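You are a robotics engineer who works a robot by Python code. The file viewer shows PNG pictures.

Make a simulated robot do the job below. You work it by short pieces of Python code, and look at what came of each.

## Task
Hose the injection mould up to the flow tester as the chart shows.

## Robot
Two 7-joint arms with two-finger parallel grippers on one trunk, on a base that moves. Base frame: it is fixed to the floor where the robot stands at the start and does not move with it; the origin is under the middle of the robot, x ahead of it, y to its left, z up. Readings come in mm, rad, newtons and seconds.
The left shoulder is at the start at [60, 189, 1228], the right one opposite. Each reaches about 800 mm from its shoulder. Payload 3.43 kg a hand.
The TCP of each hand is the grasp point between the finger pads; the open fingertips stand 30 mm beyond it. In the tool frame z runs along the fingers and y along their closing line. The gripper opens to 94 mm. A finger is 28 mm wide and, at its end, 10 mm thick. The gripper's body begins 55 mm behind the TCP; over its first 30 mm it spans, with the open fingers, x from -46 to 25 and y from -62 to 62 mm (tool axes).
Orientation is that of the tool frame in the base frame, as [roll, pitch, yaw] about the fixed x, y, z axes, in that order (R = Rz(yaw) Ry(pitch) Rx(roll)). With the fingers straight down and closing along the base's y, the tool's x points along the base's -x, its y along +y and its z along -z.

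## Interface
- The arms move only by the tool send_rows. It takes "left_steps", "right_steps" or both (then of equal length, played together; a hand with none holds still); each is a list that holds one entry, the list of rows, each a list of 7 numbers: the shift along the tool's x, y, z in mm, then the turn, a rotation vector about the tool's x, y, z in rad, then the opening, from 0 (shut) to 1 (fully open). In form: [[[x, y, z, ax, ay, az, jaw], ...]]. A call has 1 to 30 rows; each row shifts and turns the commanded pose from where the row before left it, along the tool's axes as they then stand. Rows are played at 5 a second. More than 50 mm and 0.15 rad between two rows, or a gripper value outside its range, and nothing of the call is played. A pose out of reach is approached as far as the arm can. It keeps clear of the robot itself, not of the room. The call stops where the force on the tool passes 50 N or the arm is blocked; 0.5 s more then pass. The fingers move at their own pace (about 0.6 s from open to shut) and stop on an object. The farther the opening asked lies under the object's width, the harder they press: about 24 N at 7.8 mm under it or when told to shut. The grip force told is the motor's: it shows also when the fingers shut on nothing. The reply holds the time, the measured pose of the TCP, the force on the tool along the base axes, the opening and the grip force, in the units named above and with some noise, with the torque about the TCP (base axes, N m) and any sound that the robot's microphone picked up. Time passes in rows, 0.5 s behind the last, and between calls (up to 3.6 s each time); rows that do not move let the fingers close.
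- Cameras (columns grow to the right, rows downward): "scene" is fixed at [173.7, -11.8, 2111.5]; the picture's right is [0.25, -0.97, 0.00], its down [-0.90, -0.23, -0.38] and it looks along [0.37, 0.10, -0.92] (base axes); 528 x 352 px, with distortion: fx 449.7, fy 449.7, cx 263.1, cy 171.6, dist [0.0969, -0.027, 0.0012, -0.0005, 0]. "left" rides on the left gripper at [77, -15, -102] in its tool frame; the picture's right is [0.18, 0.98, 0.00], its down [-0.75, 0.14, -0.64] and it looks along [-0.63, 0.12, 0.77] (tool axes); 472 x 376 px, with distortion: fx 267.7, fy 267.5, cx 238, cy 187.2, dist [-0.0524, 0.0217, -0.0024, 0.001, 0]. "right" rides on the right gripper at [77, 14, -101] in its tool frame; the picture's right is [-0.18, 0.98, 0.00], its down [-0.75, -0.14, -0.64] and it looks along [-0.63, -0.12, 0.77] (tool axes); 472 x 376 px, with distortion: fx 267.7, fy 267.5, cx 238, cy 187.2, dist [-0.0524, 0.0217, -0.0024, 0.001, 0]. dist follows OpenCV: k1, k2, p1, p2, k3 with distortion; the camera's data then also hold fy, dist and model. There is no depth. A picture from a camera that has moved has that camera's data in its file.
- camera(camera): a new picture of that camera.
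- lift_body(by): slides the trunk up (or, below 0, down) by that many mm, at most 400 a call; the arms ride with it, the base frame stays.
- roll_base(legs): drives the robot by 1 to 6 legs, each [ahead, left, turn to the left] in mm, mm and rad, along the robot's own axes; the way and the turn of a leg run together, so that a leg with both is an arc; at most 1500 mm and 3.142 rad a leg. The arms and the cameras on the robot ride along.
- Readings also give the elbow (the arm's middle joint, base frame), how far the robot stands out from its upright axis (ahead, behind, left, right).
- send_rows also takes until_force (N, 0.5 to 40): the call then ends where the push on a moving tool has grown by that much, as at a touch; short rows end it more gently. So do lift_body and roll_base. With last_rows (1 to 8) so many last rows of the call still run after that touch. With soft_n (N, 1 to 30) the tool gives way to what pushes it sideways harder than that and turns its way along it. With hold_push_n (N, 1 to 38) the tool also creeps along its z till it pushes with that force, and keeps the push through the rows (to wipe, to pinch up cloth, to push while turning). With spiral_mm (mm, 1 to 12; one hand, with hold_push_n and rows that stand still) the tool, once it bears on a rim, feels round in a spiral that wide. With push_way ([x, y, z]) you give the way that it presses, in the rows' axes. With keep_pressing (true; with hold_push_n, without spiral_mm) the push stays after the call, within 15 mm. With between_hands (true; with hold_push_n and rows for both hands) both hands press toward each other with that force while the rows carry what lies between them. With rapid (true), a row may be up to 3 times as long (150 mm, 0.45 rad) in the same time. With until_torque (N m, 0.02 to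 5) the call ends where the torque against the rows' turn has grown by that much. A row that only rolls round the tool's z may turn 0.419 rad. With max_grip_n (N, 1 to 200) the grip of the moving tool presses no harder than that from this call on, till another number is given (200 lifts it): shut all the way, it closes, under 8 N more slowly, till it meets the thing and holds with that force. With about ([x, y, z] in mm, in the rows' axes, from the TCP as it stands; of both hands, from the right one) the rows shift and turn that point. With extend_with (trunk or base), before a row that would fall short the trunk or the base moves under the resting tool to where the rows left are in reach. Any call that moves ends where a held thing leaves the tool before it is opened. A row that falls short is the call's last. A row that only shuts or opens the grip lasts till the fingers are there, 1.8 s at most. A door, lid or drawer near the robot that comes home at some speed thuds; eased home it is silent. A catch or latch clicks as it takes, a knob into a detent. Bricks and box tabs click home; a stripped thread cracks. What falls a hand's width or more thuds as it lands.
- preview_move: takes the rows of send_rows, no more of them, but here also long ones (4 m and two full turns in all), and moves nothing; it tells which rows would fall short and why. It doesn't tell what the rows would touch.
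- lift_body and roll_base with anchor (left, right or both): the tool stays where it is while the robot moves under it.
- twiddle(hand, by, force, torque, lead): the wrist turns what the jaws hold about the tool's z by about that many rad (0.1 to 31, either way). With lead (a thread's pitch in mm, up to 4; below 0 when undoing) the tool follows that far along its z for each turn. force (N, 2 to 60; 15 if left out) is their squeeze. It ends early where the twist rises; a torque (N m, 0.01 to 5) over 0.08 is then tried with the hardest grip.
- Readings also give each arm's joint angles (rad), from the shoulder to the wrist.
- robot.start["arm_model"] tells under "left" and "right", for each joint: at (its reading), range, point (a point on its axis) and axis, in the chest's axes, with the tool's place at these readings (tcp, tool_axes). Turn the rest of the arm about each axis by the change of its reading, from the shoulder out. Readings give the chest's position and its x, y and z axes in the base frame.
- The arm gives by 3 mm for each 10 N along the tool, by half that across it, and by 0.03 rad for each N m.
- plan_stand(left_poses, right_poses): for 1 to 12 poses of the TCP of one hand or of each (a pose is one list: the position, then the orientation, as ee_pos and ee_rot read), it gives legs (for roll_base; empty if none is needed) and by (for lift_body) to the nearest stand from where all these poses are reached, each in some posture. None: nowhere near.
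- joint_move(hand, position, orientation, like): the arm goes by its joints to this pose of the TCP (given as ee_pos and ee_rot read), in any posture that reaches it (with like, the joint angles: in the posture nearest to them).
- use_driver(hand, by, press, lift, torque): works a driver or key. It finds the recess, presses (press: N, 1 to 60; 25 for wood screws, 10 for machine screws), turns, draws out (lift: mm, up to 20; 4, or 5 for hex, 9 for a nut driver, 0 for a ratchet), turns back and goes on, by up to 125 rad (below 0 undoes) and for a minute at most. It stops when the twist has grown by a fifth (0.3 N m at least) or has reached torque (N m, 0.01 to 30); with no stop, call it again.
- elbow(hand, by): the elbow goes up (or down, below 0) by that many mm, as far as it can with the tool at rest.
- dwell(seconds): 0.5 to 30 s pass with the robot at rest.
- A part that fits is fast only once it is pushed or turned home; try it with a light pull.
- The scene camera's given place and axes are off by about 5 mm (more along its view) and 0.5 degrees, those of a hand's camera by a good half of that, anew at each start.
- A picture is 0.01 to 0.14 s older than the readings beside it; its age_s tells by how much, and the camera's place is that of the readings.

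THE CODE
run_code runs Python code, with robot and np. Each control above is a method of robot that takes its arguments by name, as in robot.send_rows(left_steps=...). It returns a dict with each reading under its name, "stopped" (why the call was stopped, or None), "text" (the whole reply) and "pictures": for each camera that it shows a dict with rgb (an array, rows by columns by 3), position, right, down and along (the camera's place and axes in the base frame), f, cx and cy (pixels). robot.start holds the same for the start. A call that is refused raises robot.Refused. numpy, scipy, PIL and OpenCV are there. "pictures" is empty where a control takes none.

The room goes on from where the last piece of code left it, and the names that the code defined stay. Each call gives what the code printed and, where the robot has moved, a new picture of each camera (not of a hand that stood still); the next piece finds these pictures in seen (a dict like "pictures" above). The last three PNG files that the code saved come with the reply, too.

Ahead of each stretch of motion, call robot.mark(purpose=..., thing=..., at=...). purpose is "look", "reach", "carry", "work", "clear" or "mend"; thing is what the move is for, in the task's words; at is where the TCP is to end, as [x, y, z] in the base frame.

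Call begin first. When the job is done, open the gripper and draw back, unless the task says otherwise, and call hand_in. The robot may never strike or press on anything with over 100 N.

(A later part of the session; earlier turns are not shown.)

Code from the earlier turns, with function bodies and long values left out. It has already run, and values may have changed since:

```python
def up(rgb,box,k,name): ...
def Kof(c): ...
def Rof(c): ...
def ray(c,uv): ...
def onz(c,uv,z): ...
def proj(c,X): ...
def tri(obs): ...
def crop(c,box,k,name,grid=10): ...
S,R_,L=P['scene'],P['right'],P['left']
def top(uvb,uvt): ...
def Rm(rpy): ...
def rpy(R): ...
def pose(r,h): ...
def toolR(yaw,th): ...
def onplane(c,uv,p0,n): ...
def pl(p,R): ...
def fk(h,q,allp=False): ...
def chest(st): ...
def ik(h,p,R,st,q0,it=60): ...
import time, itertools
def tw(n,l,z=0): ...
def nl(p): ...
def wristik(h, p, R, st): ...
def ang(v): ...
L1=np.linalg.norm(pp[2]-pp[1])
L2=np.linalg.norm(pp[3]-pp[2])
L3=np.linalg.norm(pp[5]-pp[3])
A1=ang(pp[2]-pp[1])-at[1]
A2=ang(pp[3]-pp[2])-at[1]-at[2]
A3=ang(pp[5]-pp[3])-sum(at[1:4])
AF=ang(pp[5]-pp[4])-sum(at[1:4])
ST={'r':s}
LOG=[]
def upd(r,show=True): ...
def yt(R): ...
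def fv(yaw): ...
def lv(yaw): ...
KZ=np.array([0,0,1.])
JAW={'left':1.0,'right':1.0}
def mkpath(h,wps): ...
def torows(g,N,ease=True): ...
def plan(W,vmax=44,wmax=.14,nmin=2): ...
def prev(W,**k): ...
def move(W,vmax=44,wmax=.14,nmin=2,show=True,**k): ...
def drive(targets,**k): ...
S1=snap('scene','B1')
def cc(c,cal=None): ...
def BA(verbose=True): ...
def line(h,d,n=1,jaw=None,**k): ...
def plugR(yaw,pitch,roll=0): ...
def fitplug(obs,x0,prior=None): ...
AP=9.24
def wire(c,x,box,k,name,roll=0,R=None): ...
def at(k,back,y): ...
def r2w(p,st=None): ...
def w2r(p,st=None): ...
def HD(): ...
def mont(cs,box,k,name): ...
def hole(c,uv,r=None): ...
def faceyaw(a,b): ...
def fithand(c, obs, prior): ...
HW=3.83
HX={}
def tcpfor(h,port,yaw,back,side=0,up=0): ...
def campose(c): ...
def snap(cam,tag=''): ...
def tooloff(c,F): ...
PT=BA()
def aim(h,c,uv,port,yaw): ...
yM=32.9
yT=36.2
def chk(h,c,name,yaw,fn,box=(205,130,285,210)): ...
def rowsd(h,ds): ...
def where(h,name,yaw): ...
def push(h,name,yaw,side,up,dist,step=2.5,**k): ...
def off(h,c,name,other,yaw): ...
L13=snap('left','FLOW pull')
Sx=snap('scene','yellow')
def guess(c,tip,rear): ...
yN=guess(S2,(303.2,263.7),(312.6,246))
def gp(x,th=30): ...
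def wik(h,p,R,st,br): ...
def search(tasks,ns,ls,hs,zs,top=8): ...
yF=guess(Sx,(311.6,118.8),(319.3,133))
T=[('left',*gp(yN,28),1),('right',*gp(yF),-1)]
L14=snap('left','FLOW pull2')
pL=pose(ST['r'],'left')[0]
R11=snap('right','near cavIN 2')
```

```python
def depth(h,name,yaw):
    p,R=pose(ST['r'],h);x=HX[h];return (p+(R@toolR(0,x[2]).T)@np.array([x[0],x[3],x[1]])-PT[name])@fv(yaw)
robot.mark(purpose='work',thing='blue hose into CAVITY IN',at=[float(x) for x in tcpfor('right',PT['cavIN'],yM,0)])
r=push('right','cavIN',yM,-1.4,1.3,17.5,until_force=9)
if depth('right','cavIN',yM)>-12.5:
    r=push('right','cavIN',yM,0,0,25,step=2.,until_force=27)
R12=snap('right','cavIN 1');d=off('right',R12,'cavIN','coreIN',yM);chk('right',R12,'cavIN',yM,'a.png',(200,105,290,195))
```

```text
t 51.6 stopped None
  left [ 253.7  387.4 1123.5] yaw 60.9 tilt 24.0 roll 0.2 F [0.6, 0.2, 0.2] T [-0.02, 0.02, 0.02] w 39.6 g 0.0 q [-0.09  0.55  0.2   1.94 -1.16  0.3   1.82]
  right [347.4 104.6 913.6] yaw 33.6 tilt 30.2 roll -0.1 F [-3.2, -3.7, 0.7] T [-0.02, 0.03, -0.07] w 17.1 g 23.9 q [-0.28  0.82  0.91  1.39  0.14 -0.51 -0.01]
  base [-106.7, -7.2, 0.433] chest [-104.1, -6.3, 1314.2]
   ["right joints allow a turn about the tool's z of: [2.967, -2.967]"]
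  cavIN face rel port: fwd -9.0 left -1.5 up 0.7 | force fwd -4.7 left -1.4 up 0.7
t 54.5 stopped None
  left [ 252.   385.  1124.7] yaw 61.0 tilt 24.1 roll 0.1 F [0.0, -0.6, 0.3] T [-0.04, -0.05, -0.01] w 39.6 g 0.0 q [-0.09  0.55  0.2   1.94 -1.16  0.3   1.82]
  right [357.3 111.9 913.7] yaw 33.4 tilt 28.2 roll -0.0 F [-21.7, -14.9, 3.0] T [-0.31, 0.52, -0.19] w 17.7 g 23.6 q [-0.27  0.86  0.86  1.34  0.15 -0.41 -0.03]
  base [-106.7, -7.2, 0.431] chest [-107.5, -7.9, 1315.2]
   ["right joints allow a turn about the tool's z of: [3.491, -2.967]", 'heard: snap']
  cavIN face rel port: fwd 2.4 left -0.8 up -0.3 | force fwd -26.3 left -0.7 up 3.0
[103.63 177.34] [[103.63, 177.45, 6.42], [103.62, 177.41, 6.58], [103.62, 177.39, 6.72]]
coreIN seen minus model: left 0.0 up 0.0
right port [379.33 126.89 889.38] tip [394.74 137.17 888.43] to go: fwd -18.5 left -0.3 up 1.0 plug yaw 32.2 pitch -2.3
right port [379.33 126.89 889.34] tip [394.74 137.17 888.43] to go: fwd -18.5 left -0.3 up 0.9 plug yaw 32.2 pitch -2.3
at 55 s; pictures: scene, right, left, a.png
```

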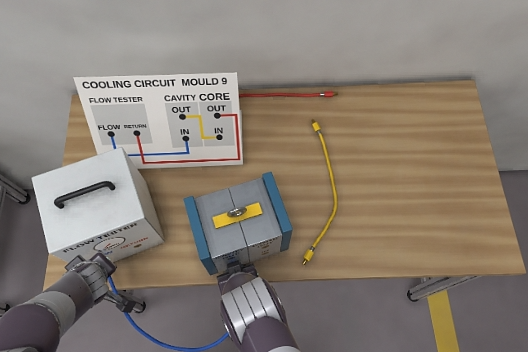

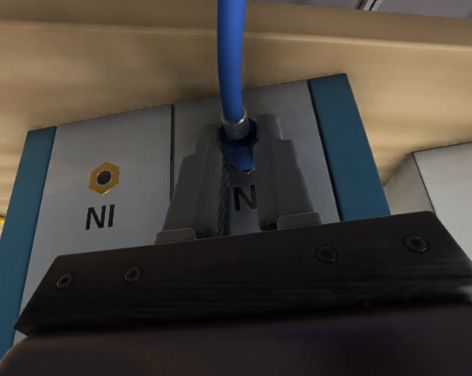

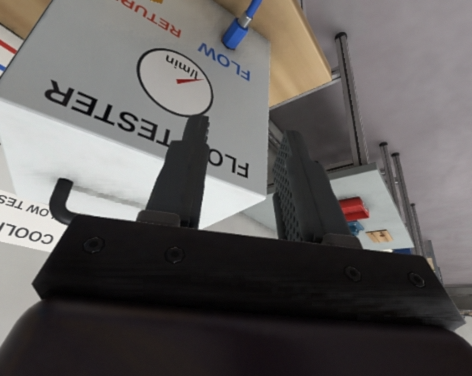

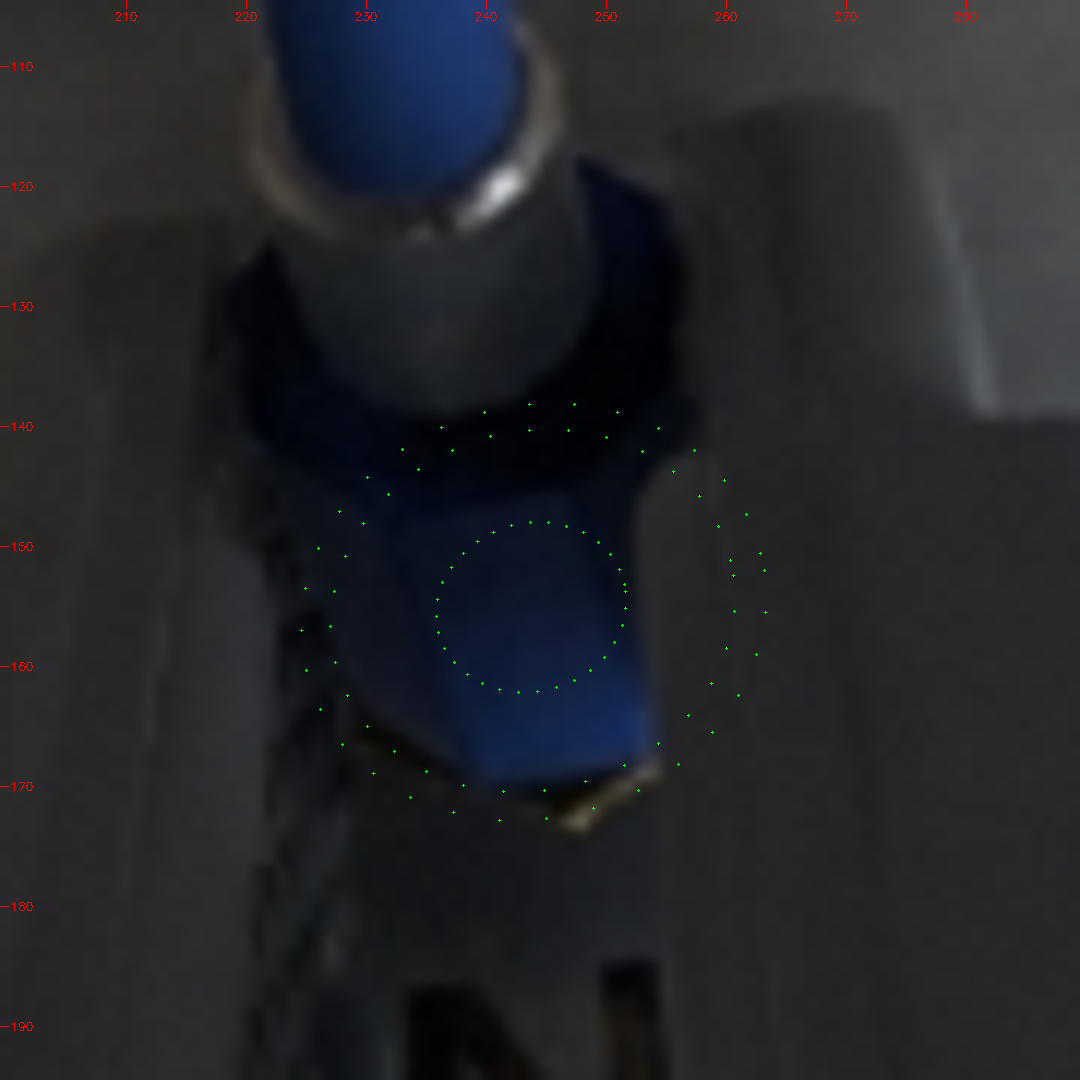

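```python
def pull(h,name,yaw,d=21):
    r=upd(robot.send_rows(**{h+'_steps':[rowsd(h,[-d/4*fv(yaw)]*4+[np.zeros(3)]*2)]}));where(h,name,yaw);return r
robot.mark(purpose='work',thing='blue hose at CAVITY IN, light pull',at=[float(x) for x in pose(ST['r'],'right')[0]])
r=pull('right','cavIN',yM)
R13=snap('right','cavIN pull');mont([R12,R13],(205,105,285,195),8,'a.png')
# candidate stands for the yellow hose
for n,l,hh in [(200,-600,45),(200,-550,40),(220,-500,30),(250,-400,0),(250,-450,15),(250,-500,25)]:
    b=tw(n,l);st=(b[0],b[1],hh+17,1315)
    print(n,l,hh,'\n ',wik('left',*gp(yN,28),st,1),'\n ',wik('right',*gp(yF),st,-1))
```

```text
t 55.9 stopped None
  left [ 254.1  386.7 1122.9] yaw 61.0 tilt 23.9 roll 0.3 F [0.3, -0.9, 1.0] T [-0.01, 0.05, -0.04] w 39.6 g 0.1 q [-0.09  0.55  0.21  1.95 -1.17  0.3   1.82]
  right [356.6 111.6 913. ] yaw 33.3 tilt 30.2 roll -0.2 F [5.5, 0.8, -2.4] T [-0.09, 0.03, -0.15] w 17.2 g 24.3 q [-0.28  0.84  0.89  1.36  0.15 -0.49 -0.02]
  base [-106.4, -7.1, 0.433] chest [-100.5, -5.4, 1313.6]
   ["right joints allow a turn about the tool's z of: [2.967, -2.967]"]
  cavIN face rel port: fwd 2.5 left -0.8 up 0.1 | force fwd 5.1 left -2.3 up -2.4
200 -600 45 
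  [  0.22  -0.4    1.63  -0.23   1.4   -0.61   0.74   2.73 443.58] 
  [  0.42  -0.08   1.77  -0.01   0.62   2.44  -0.38  -2.04 518.12]
200 -550 40 
  [  0.21  -0.43   1.2    0.63   1.    -0.55   0.74   2.79 410.31] 
  [  0.62  -0.11   1.6    0.17   0.73   2.21  -0.27  -1.84 497.95]
220 -500 30 
  [  0.15  -0.38   0.83   1.45   0.49  -0.44   0.81   2.81 346.18] 
  [  0.73  -0.25   1.5    0.3    0.77   2.    -0.22  -1.65 482.73]
250 -400 0 
  [  0.79  -0.22   1.13   0.65   1.77  -1.25   0.17  -2.21 215.87] 
  [  0.53  -0.63   1.63   0.07   0.81   2.29  -0.17  -2.07 497.24]
250 -450 15 
  [  0.55  -0.28   1.36   0.16   1.95  -1.2    0.27  -2.45 261.51] 
  [  0.72  -0.47   1.46   0.36   0.75   1.96  -0.2   -1.65 478.42]
250 -500 25 
  [  0.25  -0.28   1.5   -0.13   1.99  -1.08   0.36  -2.75 299.37] 
  [  0.72  -0.38   1.5    0.27   0.83   1.89  -0.23  -1.5  479.07]
at 56 s; pictures: scene, left, a.png
```

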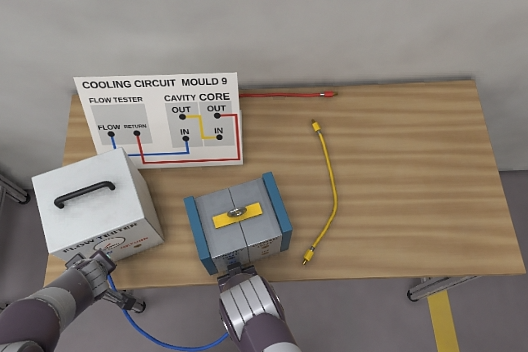

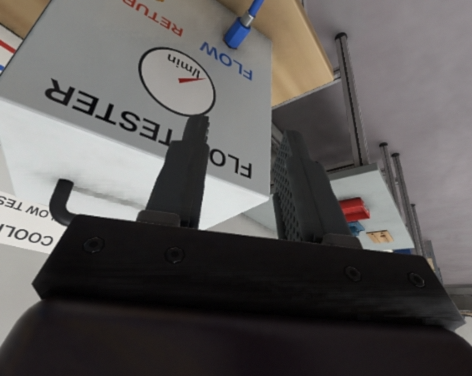

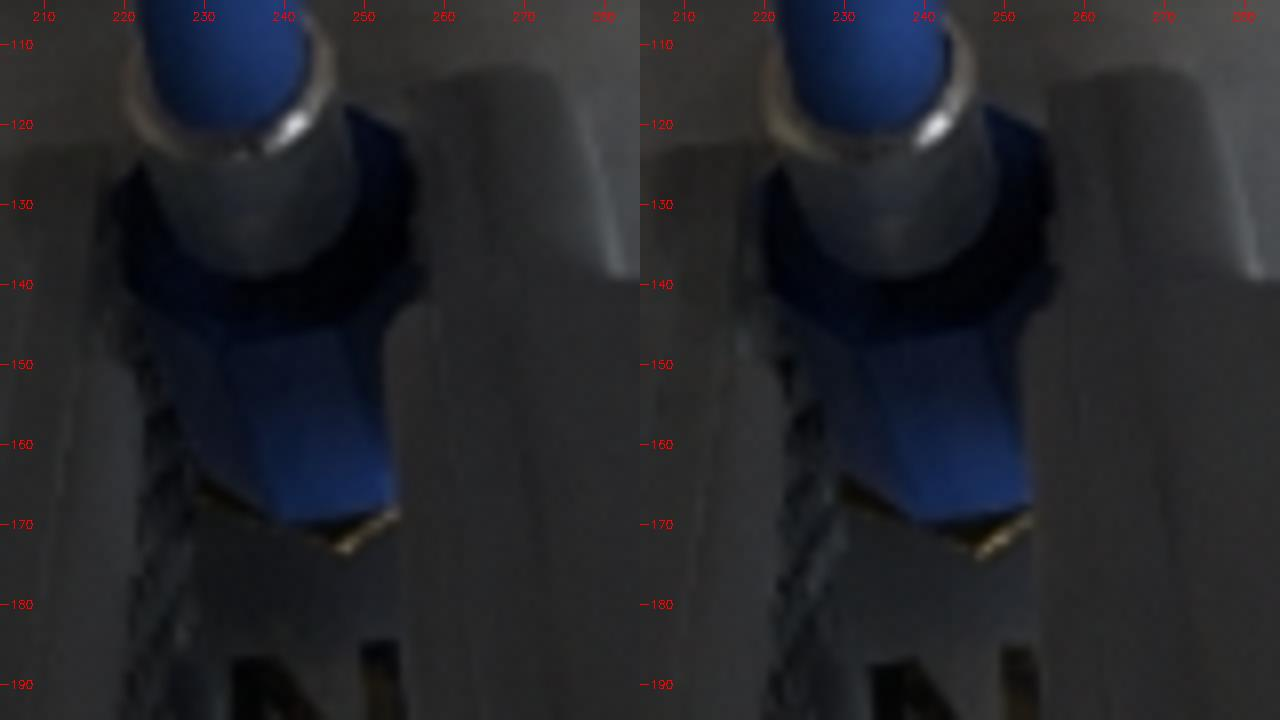

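```python
for uv in [(298,292),(300,320),(304,350)]:
    for z in (200,300):
        X=onz(cc(S1),uv,z);print(uv,z,w2r(X,(353.2,-331.6,.36)))
print('leg',nl(onz(cc(S),(413,295),0)),nl(onz(cc(S),(143,308),0)))
b=tw(160,-495);stY=(b[0],b[1],np.radians(45))
def rel(wps,st): return [(r2w(w2r(w[0],st)),w[1]-np.degrees(st[2])+HD())+tuple(w[2:]) for w in wps]
pR=pose(ST['r'],'right')[0];hd=HD()
Wout={'right':[(pR-14*fv(yM)+KZ*45,yM-1,29,.42),(r2w((430,-190,1140)),hd,24,.42)],'left':[(r2w((410,70,1150)),hd+60,24,.42)]}
GF=gp(yF)[0]
Wfar=[(GF-25*fv(yF[3])+KZ*75,yF[3],30,.42),(GF,yF[3],30,.42)]
Wdrag=[(GF+KZ*30+[5,-20,0],30,30,0),(tw(780,-500,930),-20,30,0),(tw(640,-690,940),-55,30,0)]
Wnear=[(tw(500,-330,1000),125,28,.42),(tw(500,-300,875),125,28,.42)]
prev({'right':Wout['right']+rel(Wfar,stY)})
prev({'right':Wout['right']+rel(Wfar+Wdrag,stY),'left':Wout['left']+rel(Wnear,stY)})
print(wik('left',Wnear[-1][0],toolR(125,28),(b[0],b[1],45,1315),1),wik('left',Wnear[-1][0],toolR(140,28),(b[0],b[1],45,1315),1))
```

```text
(298, 292) 200 [177.67 195.98 200.  ]
(298, 292) 300 [165.62 204.8  300.  ]
(300, 320) 200 [ 70.87 203.27 200.  ]
(300, 320) 300 [ 64.44 211.71 300.  ]
(304, 350) 200 [-38.09 203.56 200.  ]
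(304, 350) 300 [-38.78 211.98 300.  ]
leg [ 399.28 -740.9 ] [397.82 461.84]
22 rows; every row is in reach
39 rows; left hand would fall short: row 14, 15 (row 14: the arm would meet the other arm; short by 8.0 mm and 0.017 rad; the last pose is in reach with the trunk moved by -500.0 mm; with extend_with the robot looks for a place from which the rows are in reach)
right hand would fall short: row 15 (row 15: the arm would meet the other arm; short by 45.0 mm and 0.0 rad; another posture of the arm reaches the last pose; with extend_with the robot looks for a place from which the rows are in reach)
[  0.27  -0.71   1.26   0.47   1.11  -0.69   0.69   2.73 415.85] [  0.21  -0.67   1.43   0.16   1.22  -0.52   0.75   2.79 435.93]
at 56 s; pictures: scene
```

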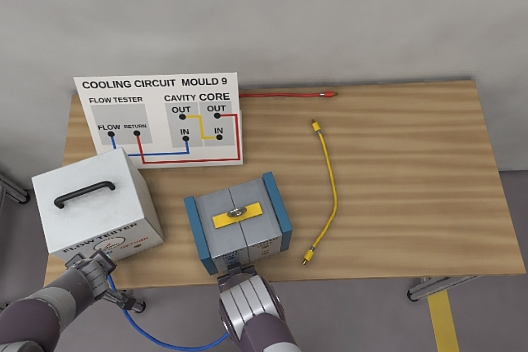

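```python
robot.mark(purpose='clear',thing='blue hose at CAVITY IN',at=[float(x) for x in Wout['right'][-1][0]])
JAW['right']=.42
r=upd(robot.send_rows(right_steps=[rowsd('right',[np.zeros(3),np.zeros(3)])]),False)
pR=pose(ST['r'],'right')[0];print(ST['r']['right_grip_width'],ST['r']['right_ft_force'])
Wout={'right':[(pR-16*fv(yM)+KZ*45,yM-1,29,.42),(r2w((420,-190,1140)),hd,24,.42)],'left':[(r2w((400,130,1155)),hd+55,24,.42)]}
move(Wout)
R14=snap('right','blue done');S4=snap('scene','blue done')
robot.mark(purpose='reach',thing='yellow hose',at=[float(x) for x in GF])
b1=tw(-70,-280)
drive([(b1[0],b1[1],30),(stY[0],stY[1],45)])
```

```text
39.4 [0.0, 0.2, 0.0]
t 59.1 stopped None
  left [ 202.5  276.2 1152.6] yaw 79.6 tilt 24.4 roll -0.2 F [0.2, -0.8, 0.4] T [0.0, -0.04, 0.02] w 39.6 g 0.1 q [-0.42  0.32  0.32  2.08 -0.95  0.52  2.24]
  right [ 351.3   -7.5 1140.8] yaw 25.2 tilt 24.0 roll -0.2 F [-0.2, -0.3, -0.4] T [0.01, 0.0, 0.01] w 39.4 g 0.0 q [ 0.01  0.04  0.7   2.04 -0.05 -0.05  0.04]
  base [-106.7, -7.2, 0.433] chest [-103.5, -6.4, 1315.6]
   ["left joints allow a turn about the tool's z of: [5.236, -0.873]", "right joints allow a turn about the tool's z of: [2.967, -5.76]"]
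legs [[-21.38, -305.58, 0.09], [140.54, -282.74, 0.26]]
t 63.5 stopped None
  left [ 488.6  -53.7 1152.5] yaw 99.7 tilt 24.0 roll 0.0 F [0.4, -0.8, -0.1] T [0.0, -0.01, 0.0] w 39.6 g 0.0 q [-0.42  0.32  0.32  2.08 -0.93  0.52  2.22]
  right [ 727.3 -269.6 1139.9] yaw 45.4 tilt 24.0 roll -0.1 F [-0.3, 0.0, -0.4] T [0.01, 0.01, 0.05] w 39.4 g 0.0 q [ 0.01  0.06  0.67  2.05 -0.1  -0.06  0.08]
  base [298.5, -425.7, 0.787] chest [300.2, -425.4, 1314.2]
at 63 s; pictures: scene, right, left
```

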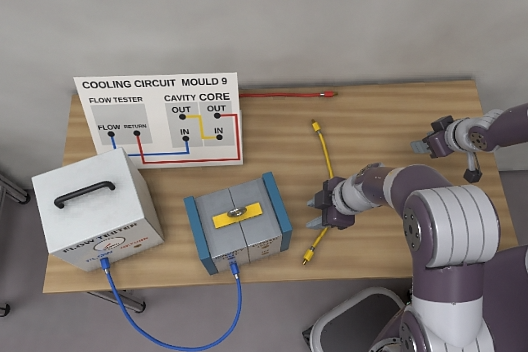

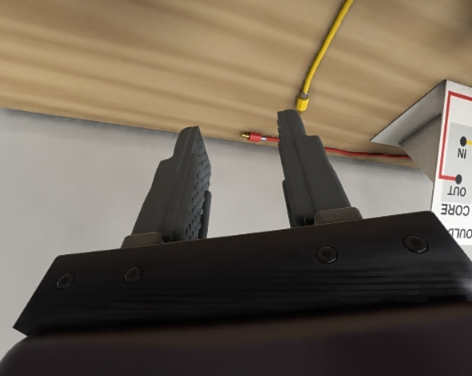

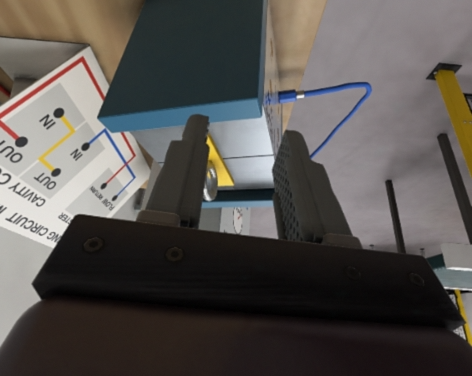

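```python
R15=snap('right','Y stand');S5=snap('scene','Y stand');L15=snap('left','Y stand')
crop(R15,(235,75,325,150),12,'b.png',5)
yF=guess(Sx,(311.6,118.8),(319.3,133));GF=gp(yF)[0]
W={'right':[(GF-25*fv(yF[3])+KZ*70,yF[3],30,.42)]}
prev(W)
robot.mark(purpose='reach',thing='yellow hose, far plug',at=[float(x) for x in GF])
move(W)
R16=snap('right','yF hover');wire(R16,yF,(205,20,295,120),10,'a.png')
```

```text
[871.69   4.94 849.5 ] 38.01182910238389 54.62842118970572
10 rows; every row is in reach
t 65.9 stopped None
  left [ 488.3  -53.1 1152.5] yaw 99.7 tilt 24.0 roll -0.1 F [0.2, 0.1, 0.1] T [0.02, 0.01, 0.02] w 39.6 g 0.0 q [-0.42  0.32  0.33  2.08 -0.94  0.52  2.23]
  right [829.1 -27.7 943.9] yaw 38.0 tilt 29.7 roll -0.2 F [-0.1, 0.4, 0.5] T [0.01, 0.01, 0.02] w 39.4 g 0.1 q [-0.22  1.55 -0.22  1.2   2.16 -0.2  -1.87]
  base [298.4, -425.7, 0.787] chest [301.1, -423.0, 1317.4]
   ["right joints allow a turn about the tool's z of: [4.887, -1.047]"]
at 66 s; pictures: scene, right, b.png, a.png
```

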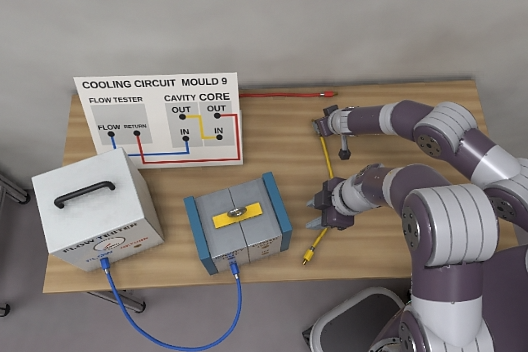

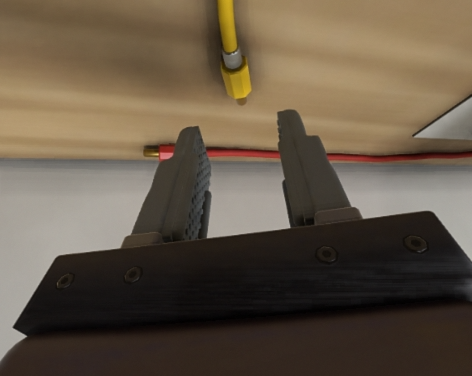

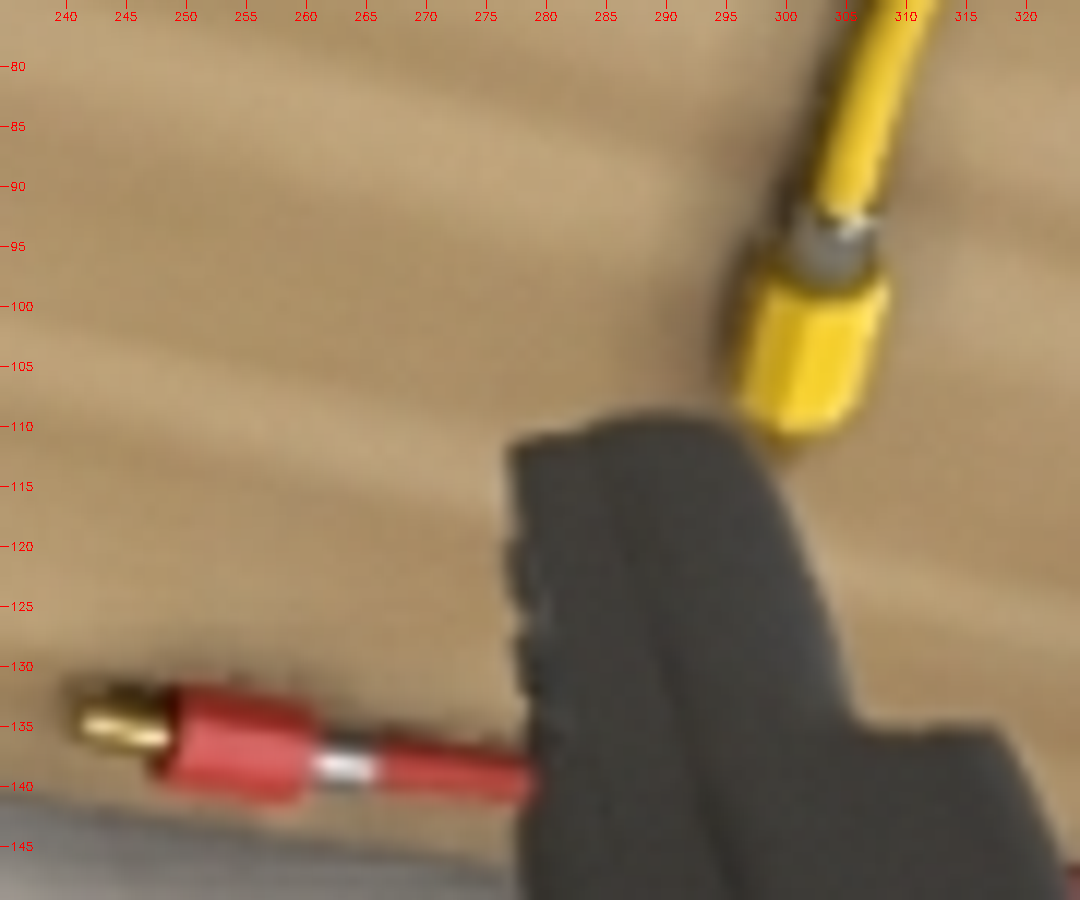

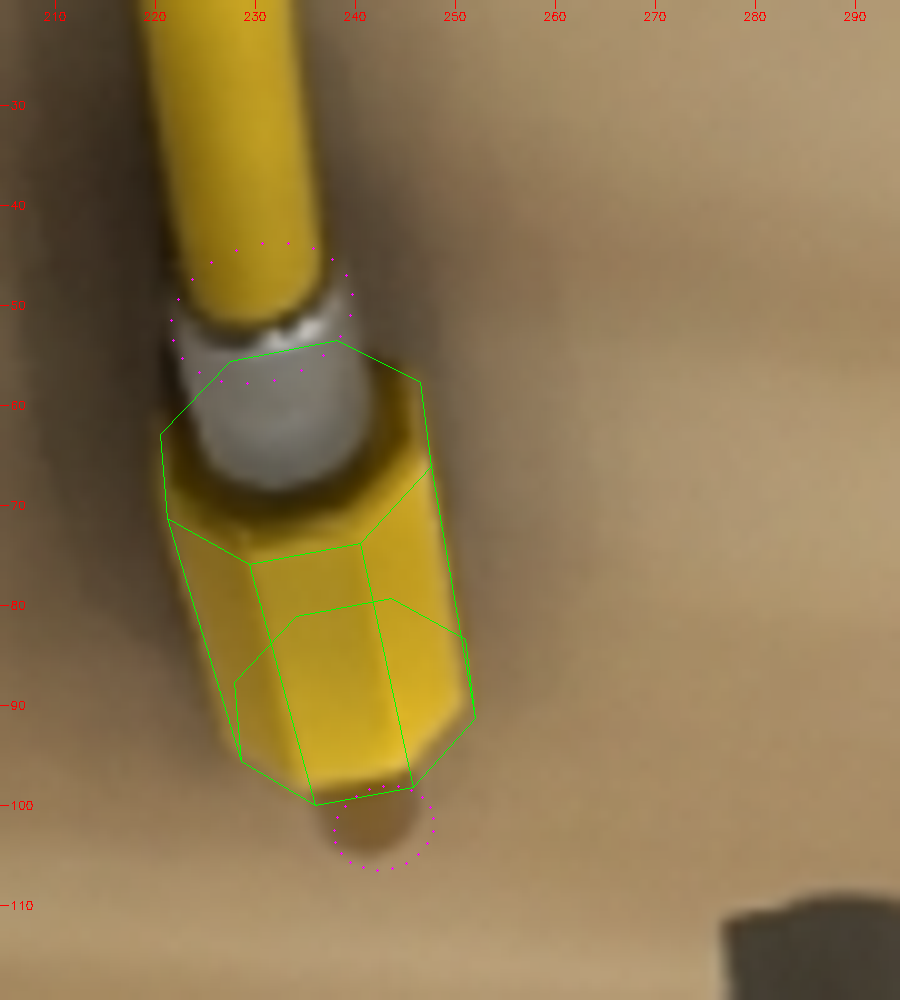

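```python
flat=lambda x:np.array([(x[2]-849.8)/.5,x[4]/.7])
yF=fitplug([(R16,(-26,0,AP),(234.3,73)),(R16,(0,0,AP),(239.7,97.7)),(R16,(-38,0,6),(230.8,54.5)),(Sx,(16,0,0),(311.6,118.8)),(Sx,(-38,0,0),(319.3,133))],yF,flat)
def grasp(h,x,c,th=30,fwd=30.5,name=''):
    # the way down is corrected for the gap between the tool reading and the picture's pose
    e=(pose(ST['r'],h)[0]-c['pose'][0]);e[2]=0;print('reading minus picture',e)
    G=x[:3]-fwd*fv(x[3]);G[2]=874.7;G=G+e
    move({h:[(G+KZ*30-6*fv(x[3]),x[3],th,.42),(G+KZ*9,x[3],th,.42)]},vmax=28,show=False)
    c2=snap(h,name+' low');wire(c2,x,(200,80,290,190),9,'a.png');return c2
def close(h,x,c2,fwd=30.5,name='',zg=874.5):
    p=(pose(ST['r'],h)[0]);G=x[:3]-fwd*fv(x[3]);d=G-c2['pose'][0];d[2]=zg-(p[2]+c2['pose'][0][2])/2;print('last step',d)
    r=upd(robot.send_rows(**{h+'_steps':[rowsd(h,[d/3]*3)]},until_force=3),False);print(r['stopped'],r[h+'_ee_pos'],r[h+'_ft_force'])
    r=line(h,(0,0,0),n=2,jaw=0.0);c3=snap(h,name+' held');crop(c3,(215,105,275,185),12,'b.png');return c3
R17=grasp('right',yF,R16,name='yF');print(R17['pose'][0],ST['r']['right_ee_pos'],ST['r']['right_joint angles'],ST['r']['stopped'])
```

```text
plug [870.15   3.01 849.7   37.     0.39] sd [0.59 0.46 0.48 0.72 0.59] res [-0.  -0.7  0.1 -0.   0.1  1.   1.   0.8  0.4  0.8 -0.2  0.6]
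reading minus picture [1.62 0.13 0.  ]
[846.56 -13.82 884.27] [847.6, -15.4, 885.1] [-0.201, 1.864, -0.244, 0.735, 2.588, -0.328, -2.313] None
at 68 s; pictures: scene, right, a.png
```

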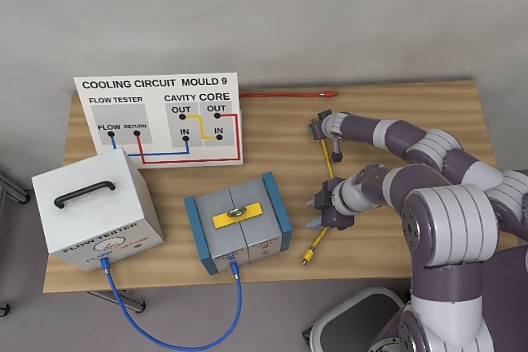

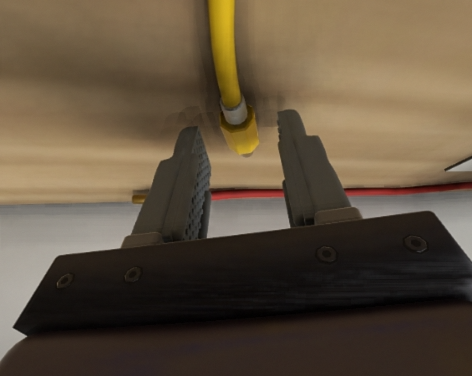

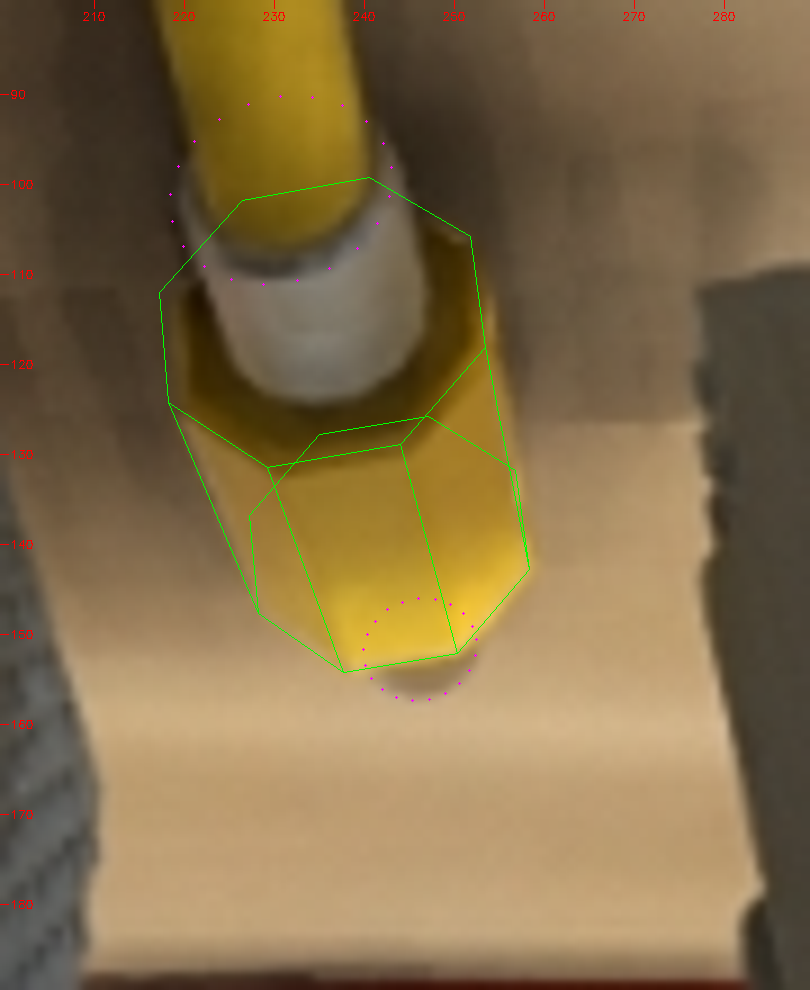

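```python
R18=close('right',yF,R17,name='yF')
p=pose(ST['r'],'right')[0]
Wd={'right':[(p+KZ*35+[5,-25,0],30,30,0),(tw(790,-500,935),-10,30,0),(tw(660,-680,940),-45,30,0)],
    'left':[(tw(505,-320,1110),115,26,.42),(tw(515,-360,1000),125,28,.42)]}
prev(Wd,vmax=32)
```

```text
last step [ -0.76  -1.52 -10.18]
None [846.3, -17.0, 874.6] [0.1, 1.0, 0.1]
t 69.3 stopped None
  left [ 488.4  -53.  1152.4] yaw 99.7 tilt 24.0 roll -0.1 F [-0.2, -0.2, -0.1] T [-0.01, 0.05, -0.02] w 39.6 g 0.1 q [-0.42  0.32  0.33  2.08 -0.94  0.52  2.23]
  right [846.9 -16.5 875.1] yaw 36.9 tilt 30.1 roll 0.0 F [-0.5, 0.7, 0.6] T [0.03, -0.03, -0.02] w 17.4 g 24.1 q [-0.2   1.91 -0.24  0.67  2.62 -0.34 -2.35]
  base [298.4, -425.7, 0.787] chest [301.1, -423.0, 1317.4]
   ["right joints allow a turn about the tool's z of: [1.92, -0.698]"]
19 rows; every row is in reach
at 69 s; pictures: scene, right, b.png
```

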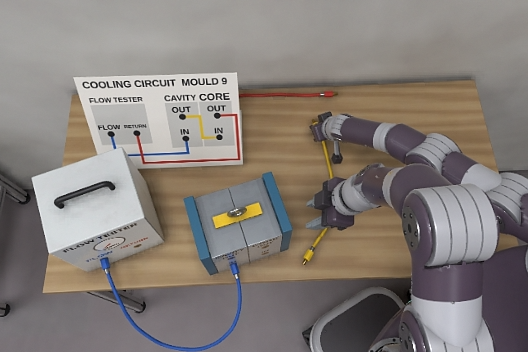

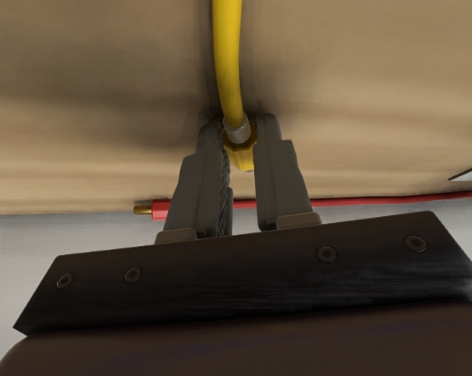

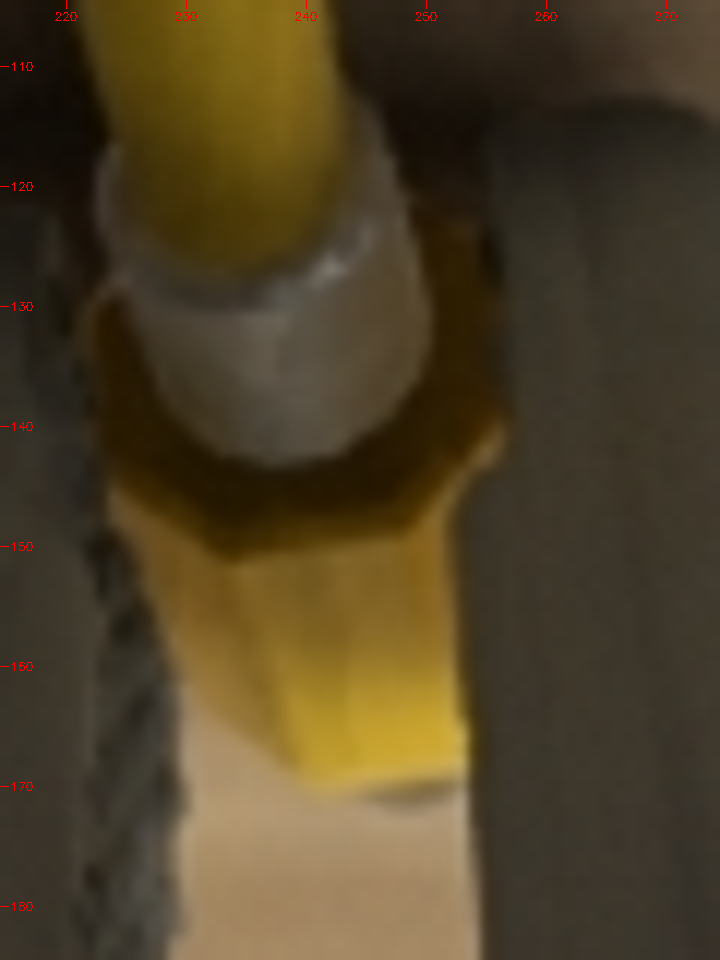

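```python
HX['right']=np.array([30.1,-23.6,30.4,-.4,-1.])
Wd={'right':[(p+KZ*35+[5,-25,0],30,30,0),(tw(780,-510,930),-15,30,0),(tw(605,-725,935),-60,30,0)],
    'left':[(np.array([545,-120,1120]),112,26,.42),(np.array([590,-190,1005]),122,29,.42)]}
r=prev(Wd,vmax=32)
if 'every row is in reach' in r['text']:
    robot.mark(purpose='carry',thing='yellow hose',at=[float(x) for x in Wd['right'][-1][0]])
    move(Wd,vmax=32)
    L16=snap('left','yN hover');S6=snap('scene','yN hover');crop(L16,(140,0,340,160),6,'a.png');crop(S6,(280,160,400,280),8,'b.png')
```

```text
23 rows; every row is in reach
t 71.2 stopped stopped in row 8 (right hand): the held thing left the tool; the commanded pose is now the measured one
  left [ 525.4  -94.6 1134.8] yaw 108.0 tilt 25.2 roll 0.2 F [-0.9, 0.5, -0.5] T [0.01, -0.04, -0.01] w 39.6 g 0.1 q [-0.59  0.45  0.32  1.93 -0.78  0.65  2.36]
  right [ 869.3 -114.8  922.1] yaw 13.9 tilt 30.7 roll 0.2 F [-0.1, -0.5, 0.4] T [-0.05, 0.0, 0.0] w 0.2 g 16.6 q [-0.12  1.48 -0.06  1.25  1.68 -0.32 -1.09]
  base [298.5, -425.7, 0.785] chest [299.6, -423.6, 1318.1]
   ["left joints allow a turn about the tool's z of: [5.411, -0.698]", "right joints allow a turn about the tool's z of: [4.887, -1.92]", 'stopped in row 8 (right hand): the held thing left the tool; the commanded pose is now the measured one']
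at 71 s; pictures: scene, right, left, a.png, b.png
```

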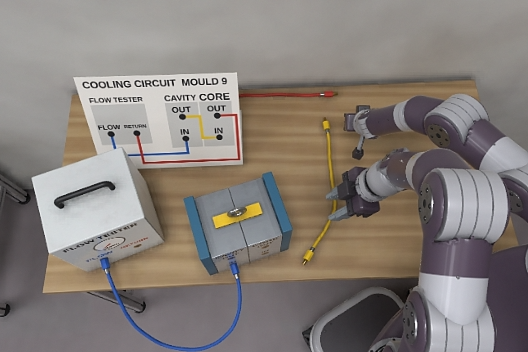

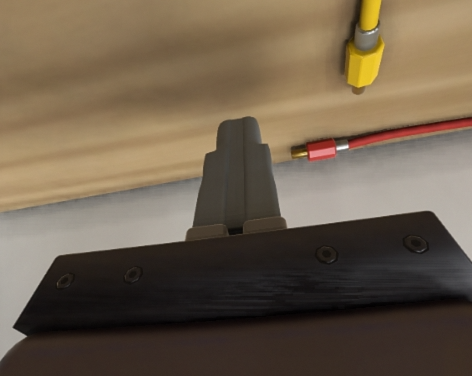

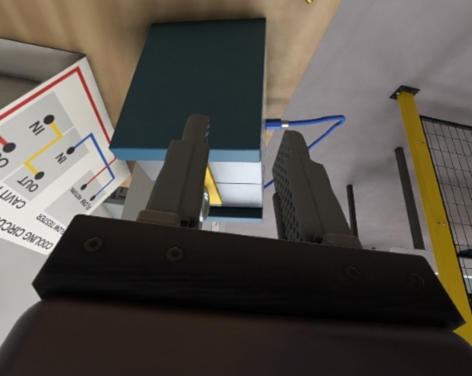

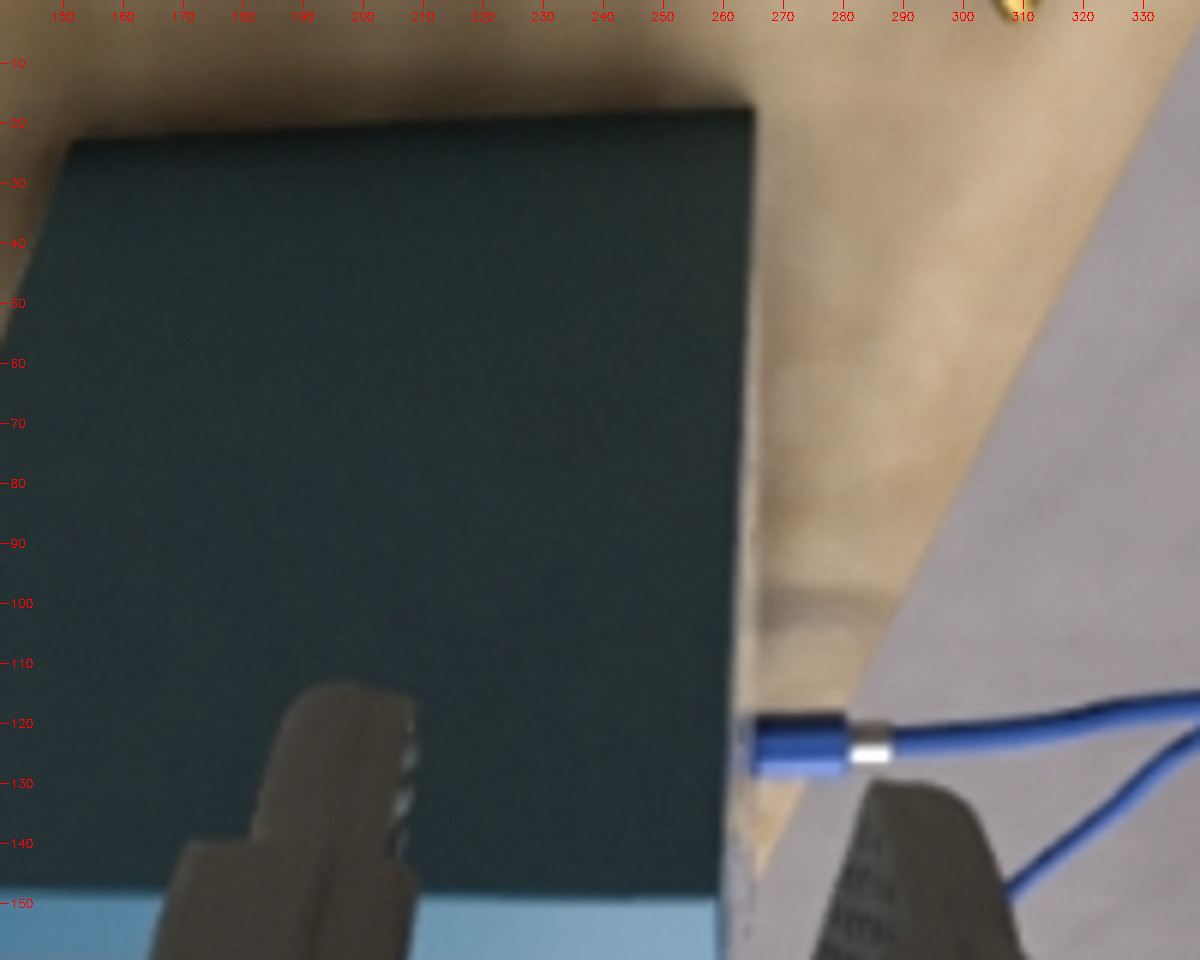

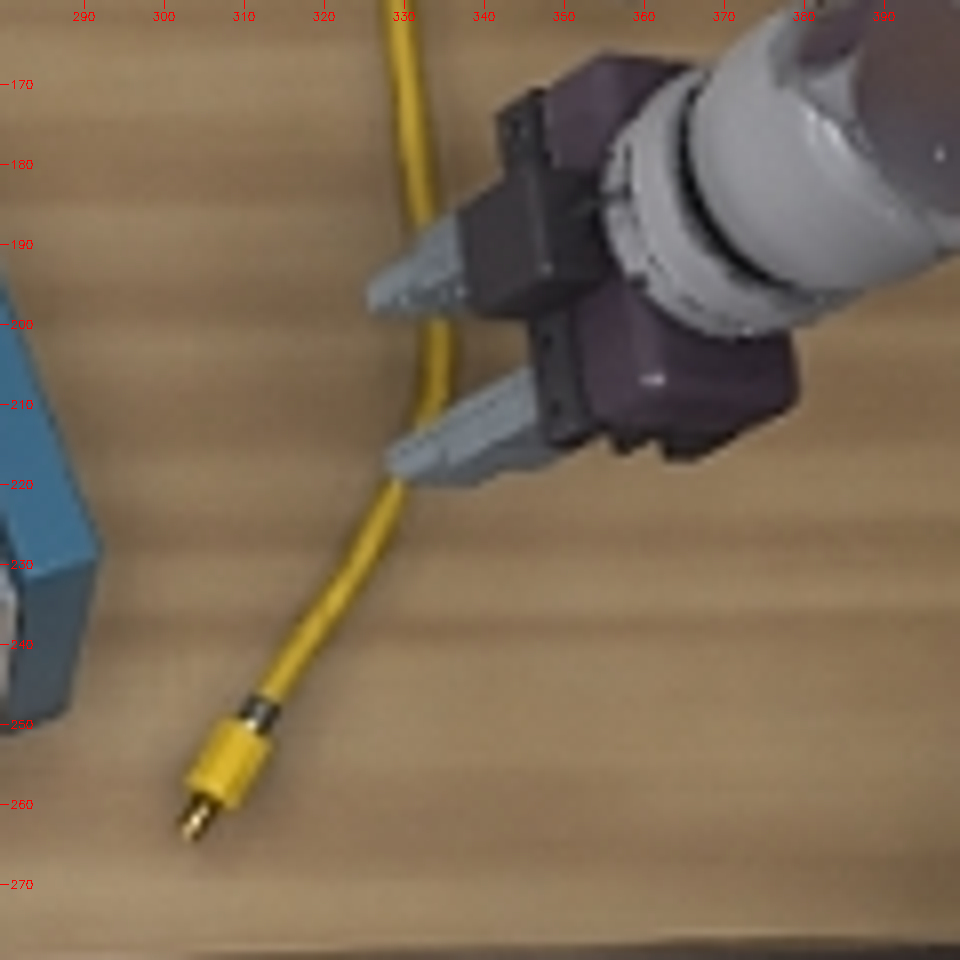

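```python
R19=snap('right','yF dropped');crop(R19,(335,10,405,105),11,'a.png',5);crop(S6,(308,110,348,145),20,'b.png',5)
rows=plan(Wd,32)['right'] if False else None
print(LOG[-1]['text'])
```

```text
t: 71.2
left_ee_pos: [525.4, -94.6, 1134.8]
left_ee_rot: [3.137, 0.439, -1.258]
left_ft_force: [-0.9, 0.5, -0.5]
left_wrist_torque: [0.01, -0.04, -0.01]
left_grip_width: 39.6
left_finger_force: 0.1
left_joint angles: [-0.588, 0.45, 0.316, 1.932, -0.777, 0.649, 2.36]
left_elbow: [406.9, -210.0, 1551.1]
right_ee_pos: [869.3, -114.8, 922.1]
right_ee_rot: [3.137, 0.535, -2.902]
right_ft_force: [-0.1, -0.5, 0.4]
right_wrist_torque: [-0.05, 0.0, 0.0]
right_grip_width: 0.2
right_finger_force: 16.6
right_joint angles: [-0.12, 1.475, -0.063, 1.253, 1.676, -0.318, -1.087]
right_elbow: [669.7, -263.2, 1322.6]
left joints allow a turn about the tool's z of: [5.411, -0.698]
right joints allow a turn about the tool's z of: [4.887, -1.92]
trunk travel left (down, up): [-890.0, 100.0]
robot x, y, heading: [298.5, -425.7, 0.785]
stands out: [651.0, 256.0, 280.0, 261.0]
chest position: [299.6, -423.6, 1318.1]
chest axes: [[0.7066, 0.7077, -0.0023], [-0.7077, 0.7066, -0.0006], [0.0012, 0.0021, 1.0]]
stopped in row 8 (right hand): the held thing left the tool; the commanded pose is now the measured one
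at 71 s; pictures: a.png, b.png
```

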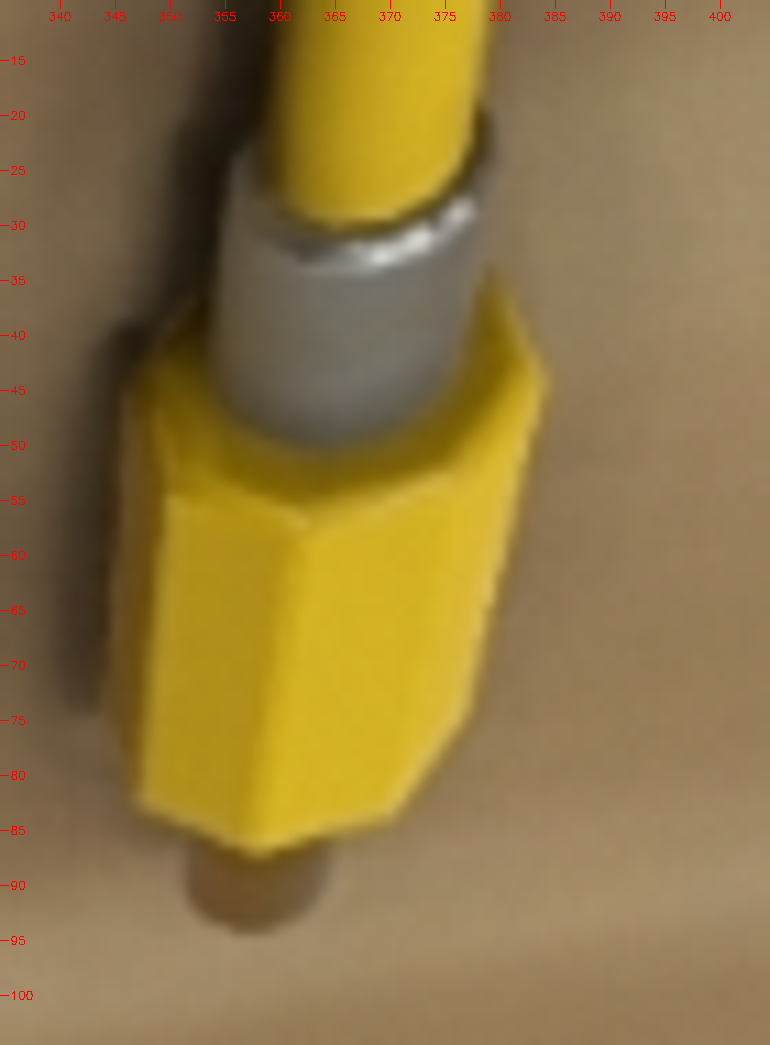

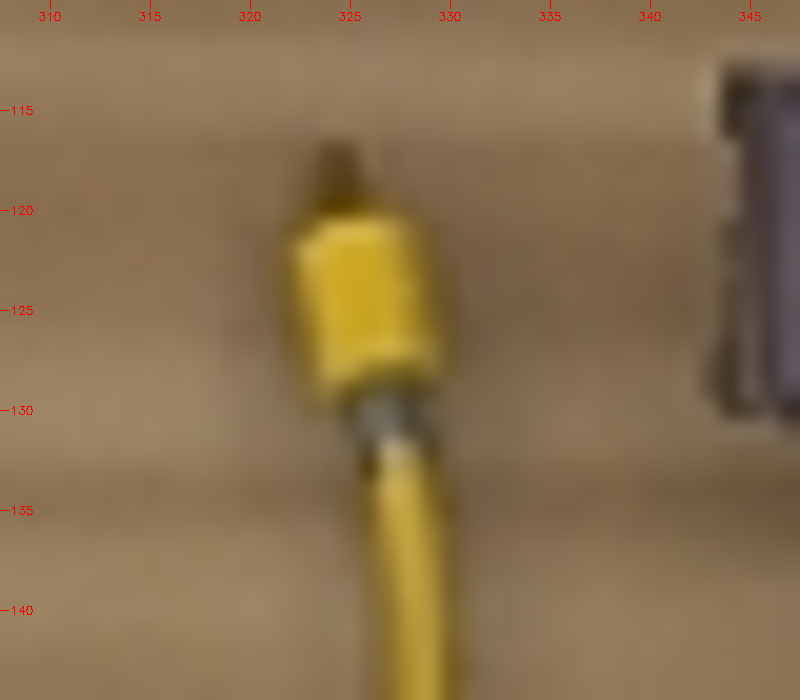

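```python
yF=fitplug([(R19,(-26,-HW,AP),(362.7,56.7)),(R19,(-26,HW,AP),(375.7,52.5)),(R19,(0,-HW,AP),(358,87.3)),(R19,(0,HW,AP),(370,83.7)),(S6,(16,0,0),(324.2,116.8)),(S6,(-38,0,0),(327.2,132))],[885,-25,850,25,0],flat)
TH=25
G=yF[:3]-28.5*fv(yF[3]);G[2]=874.5
robot.mark(purpose='mend',thing='yellow hose, far plug',at=[float(x) for x in G])
W={'right':[(G+KZ*48-6*fv(yF[3])-18*lv(yF[3]),yF[3]-2,26,.42),(G+KZ*33-3*fv(yF[3]),yF[3],TH,.42),(G+KZ*9,yF[3],TH,.42)]}
r=prev(W,vmax=20)
if 'every row is in reach' in r['text']:
    move(W,vmax=20)
    R20=snap('right','yF low2');wire(R20,yF,(200,80,290,190),9,'a.png');print(R20['pose'][0],G)
```

```text
plug [883.86 -26.87 849.76  22.43   0.67] sd [0.57 0.47 0.46 0.58 0.54] res [-1.6  0.5  1.8  0.4 -0.9 -0.6  0.4 -0.1 -0.9  0.8 -0.5  0.9 -0.1  1. ]
8 rows; every row is in reach
t 73.2 stopped None
  left [ 525.9  -97.  1135.9] yaw 107.9 tilt 25.2 roll 0.2 F [1.1, -0.3, 0.1] T [0.0, 0.0, 0.0] w 39.6 g 0.1 q [-0.59  0.45  0.31  1.93 -0.78  0.65  2.36]
  right [857.1 -38.7 884.5] yaw 22.5 tilt 24.6 roll 0.2 F [-0.1, 0.2, 0.6] T [0.02, 0.01, 0.02] w 39.0 g 0.1 q [-0.18  1.92 -0.25  0.57  2.71 -0.57 -2.24]
  base [298.4, -425.7, 0.787] chest [300.6, -424.1, 1317.2]
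   ["right joints allow a turn about the tool's z of: [1.571, -0.698]"]
[857.41 -38.38 884.28] [857.51 -37.75 874.5 ]
at 73 s; pictures: scene, right, a.png
```

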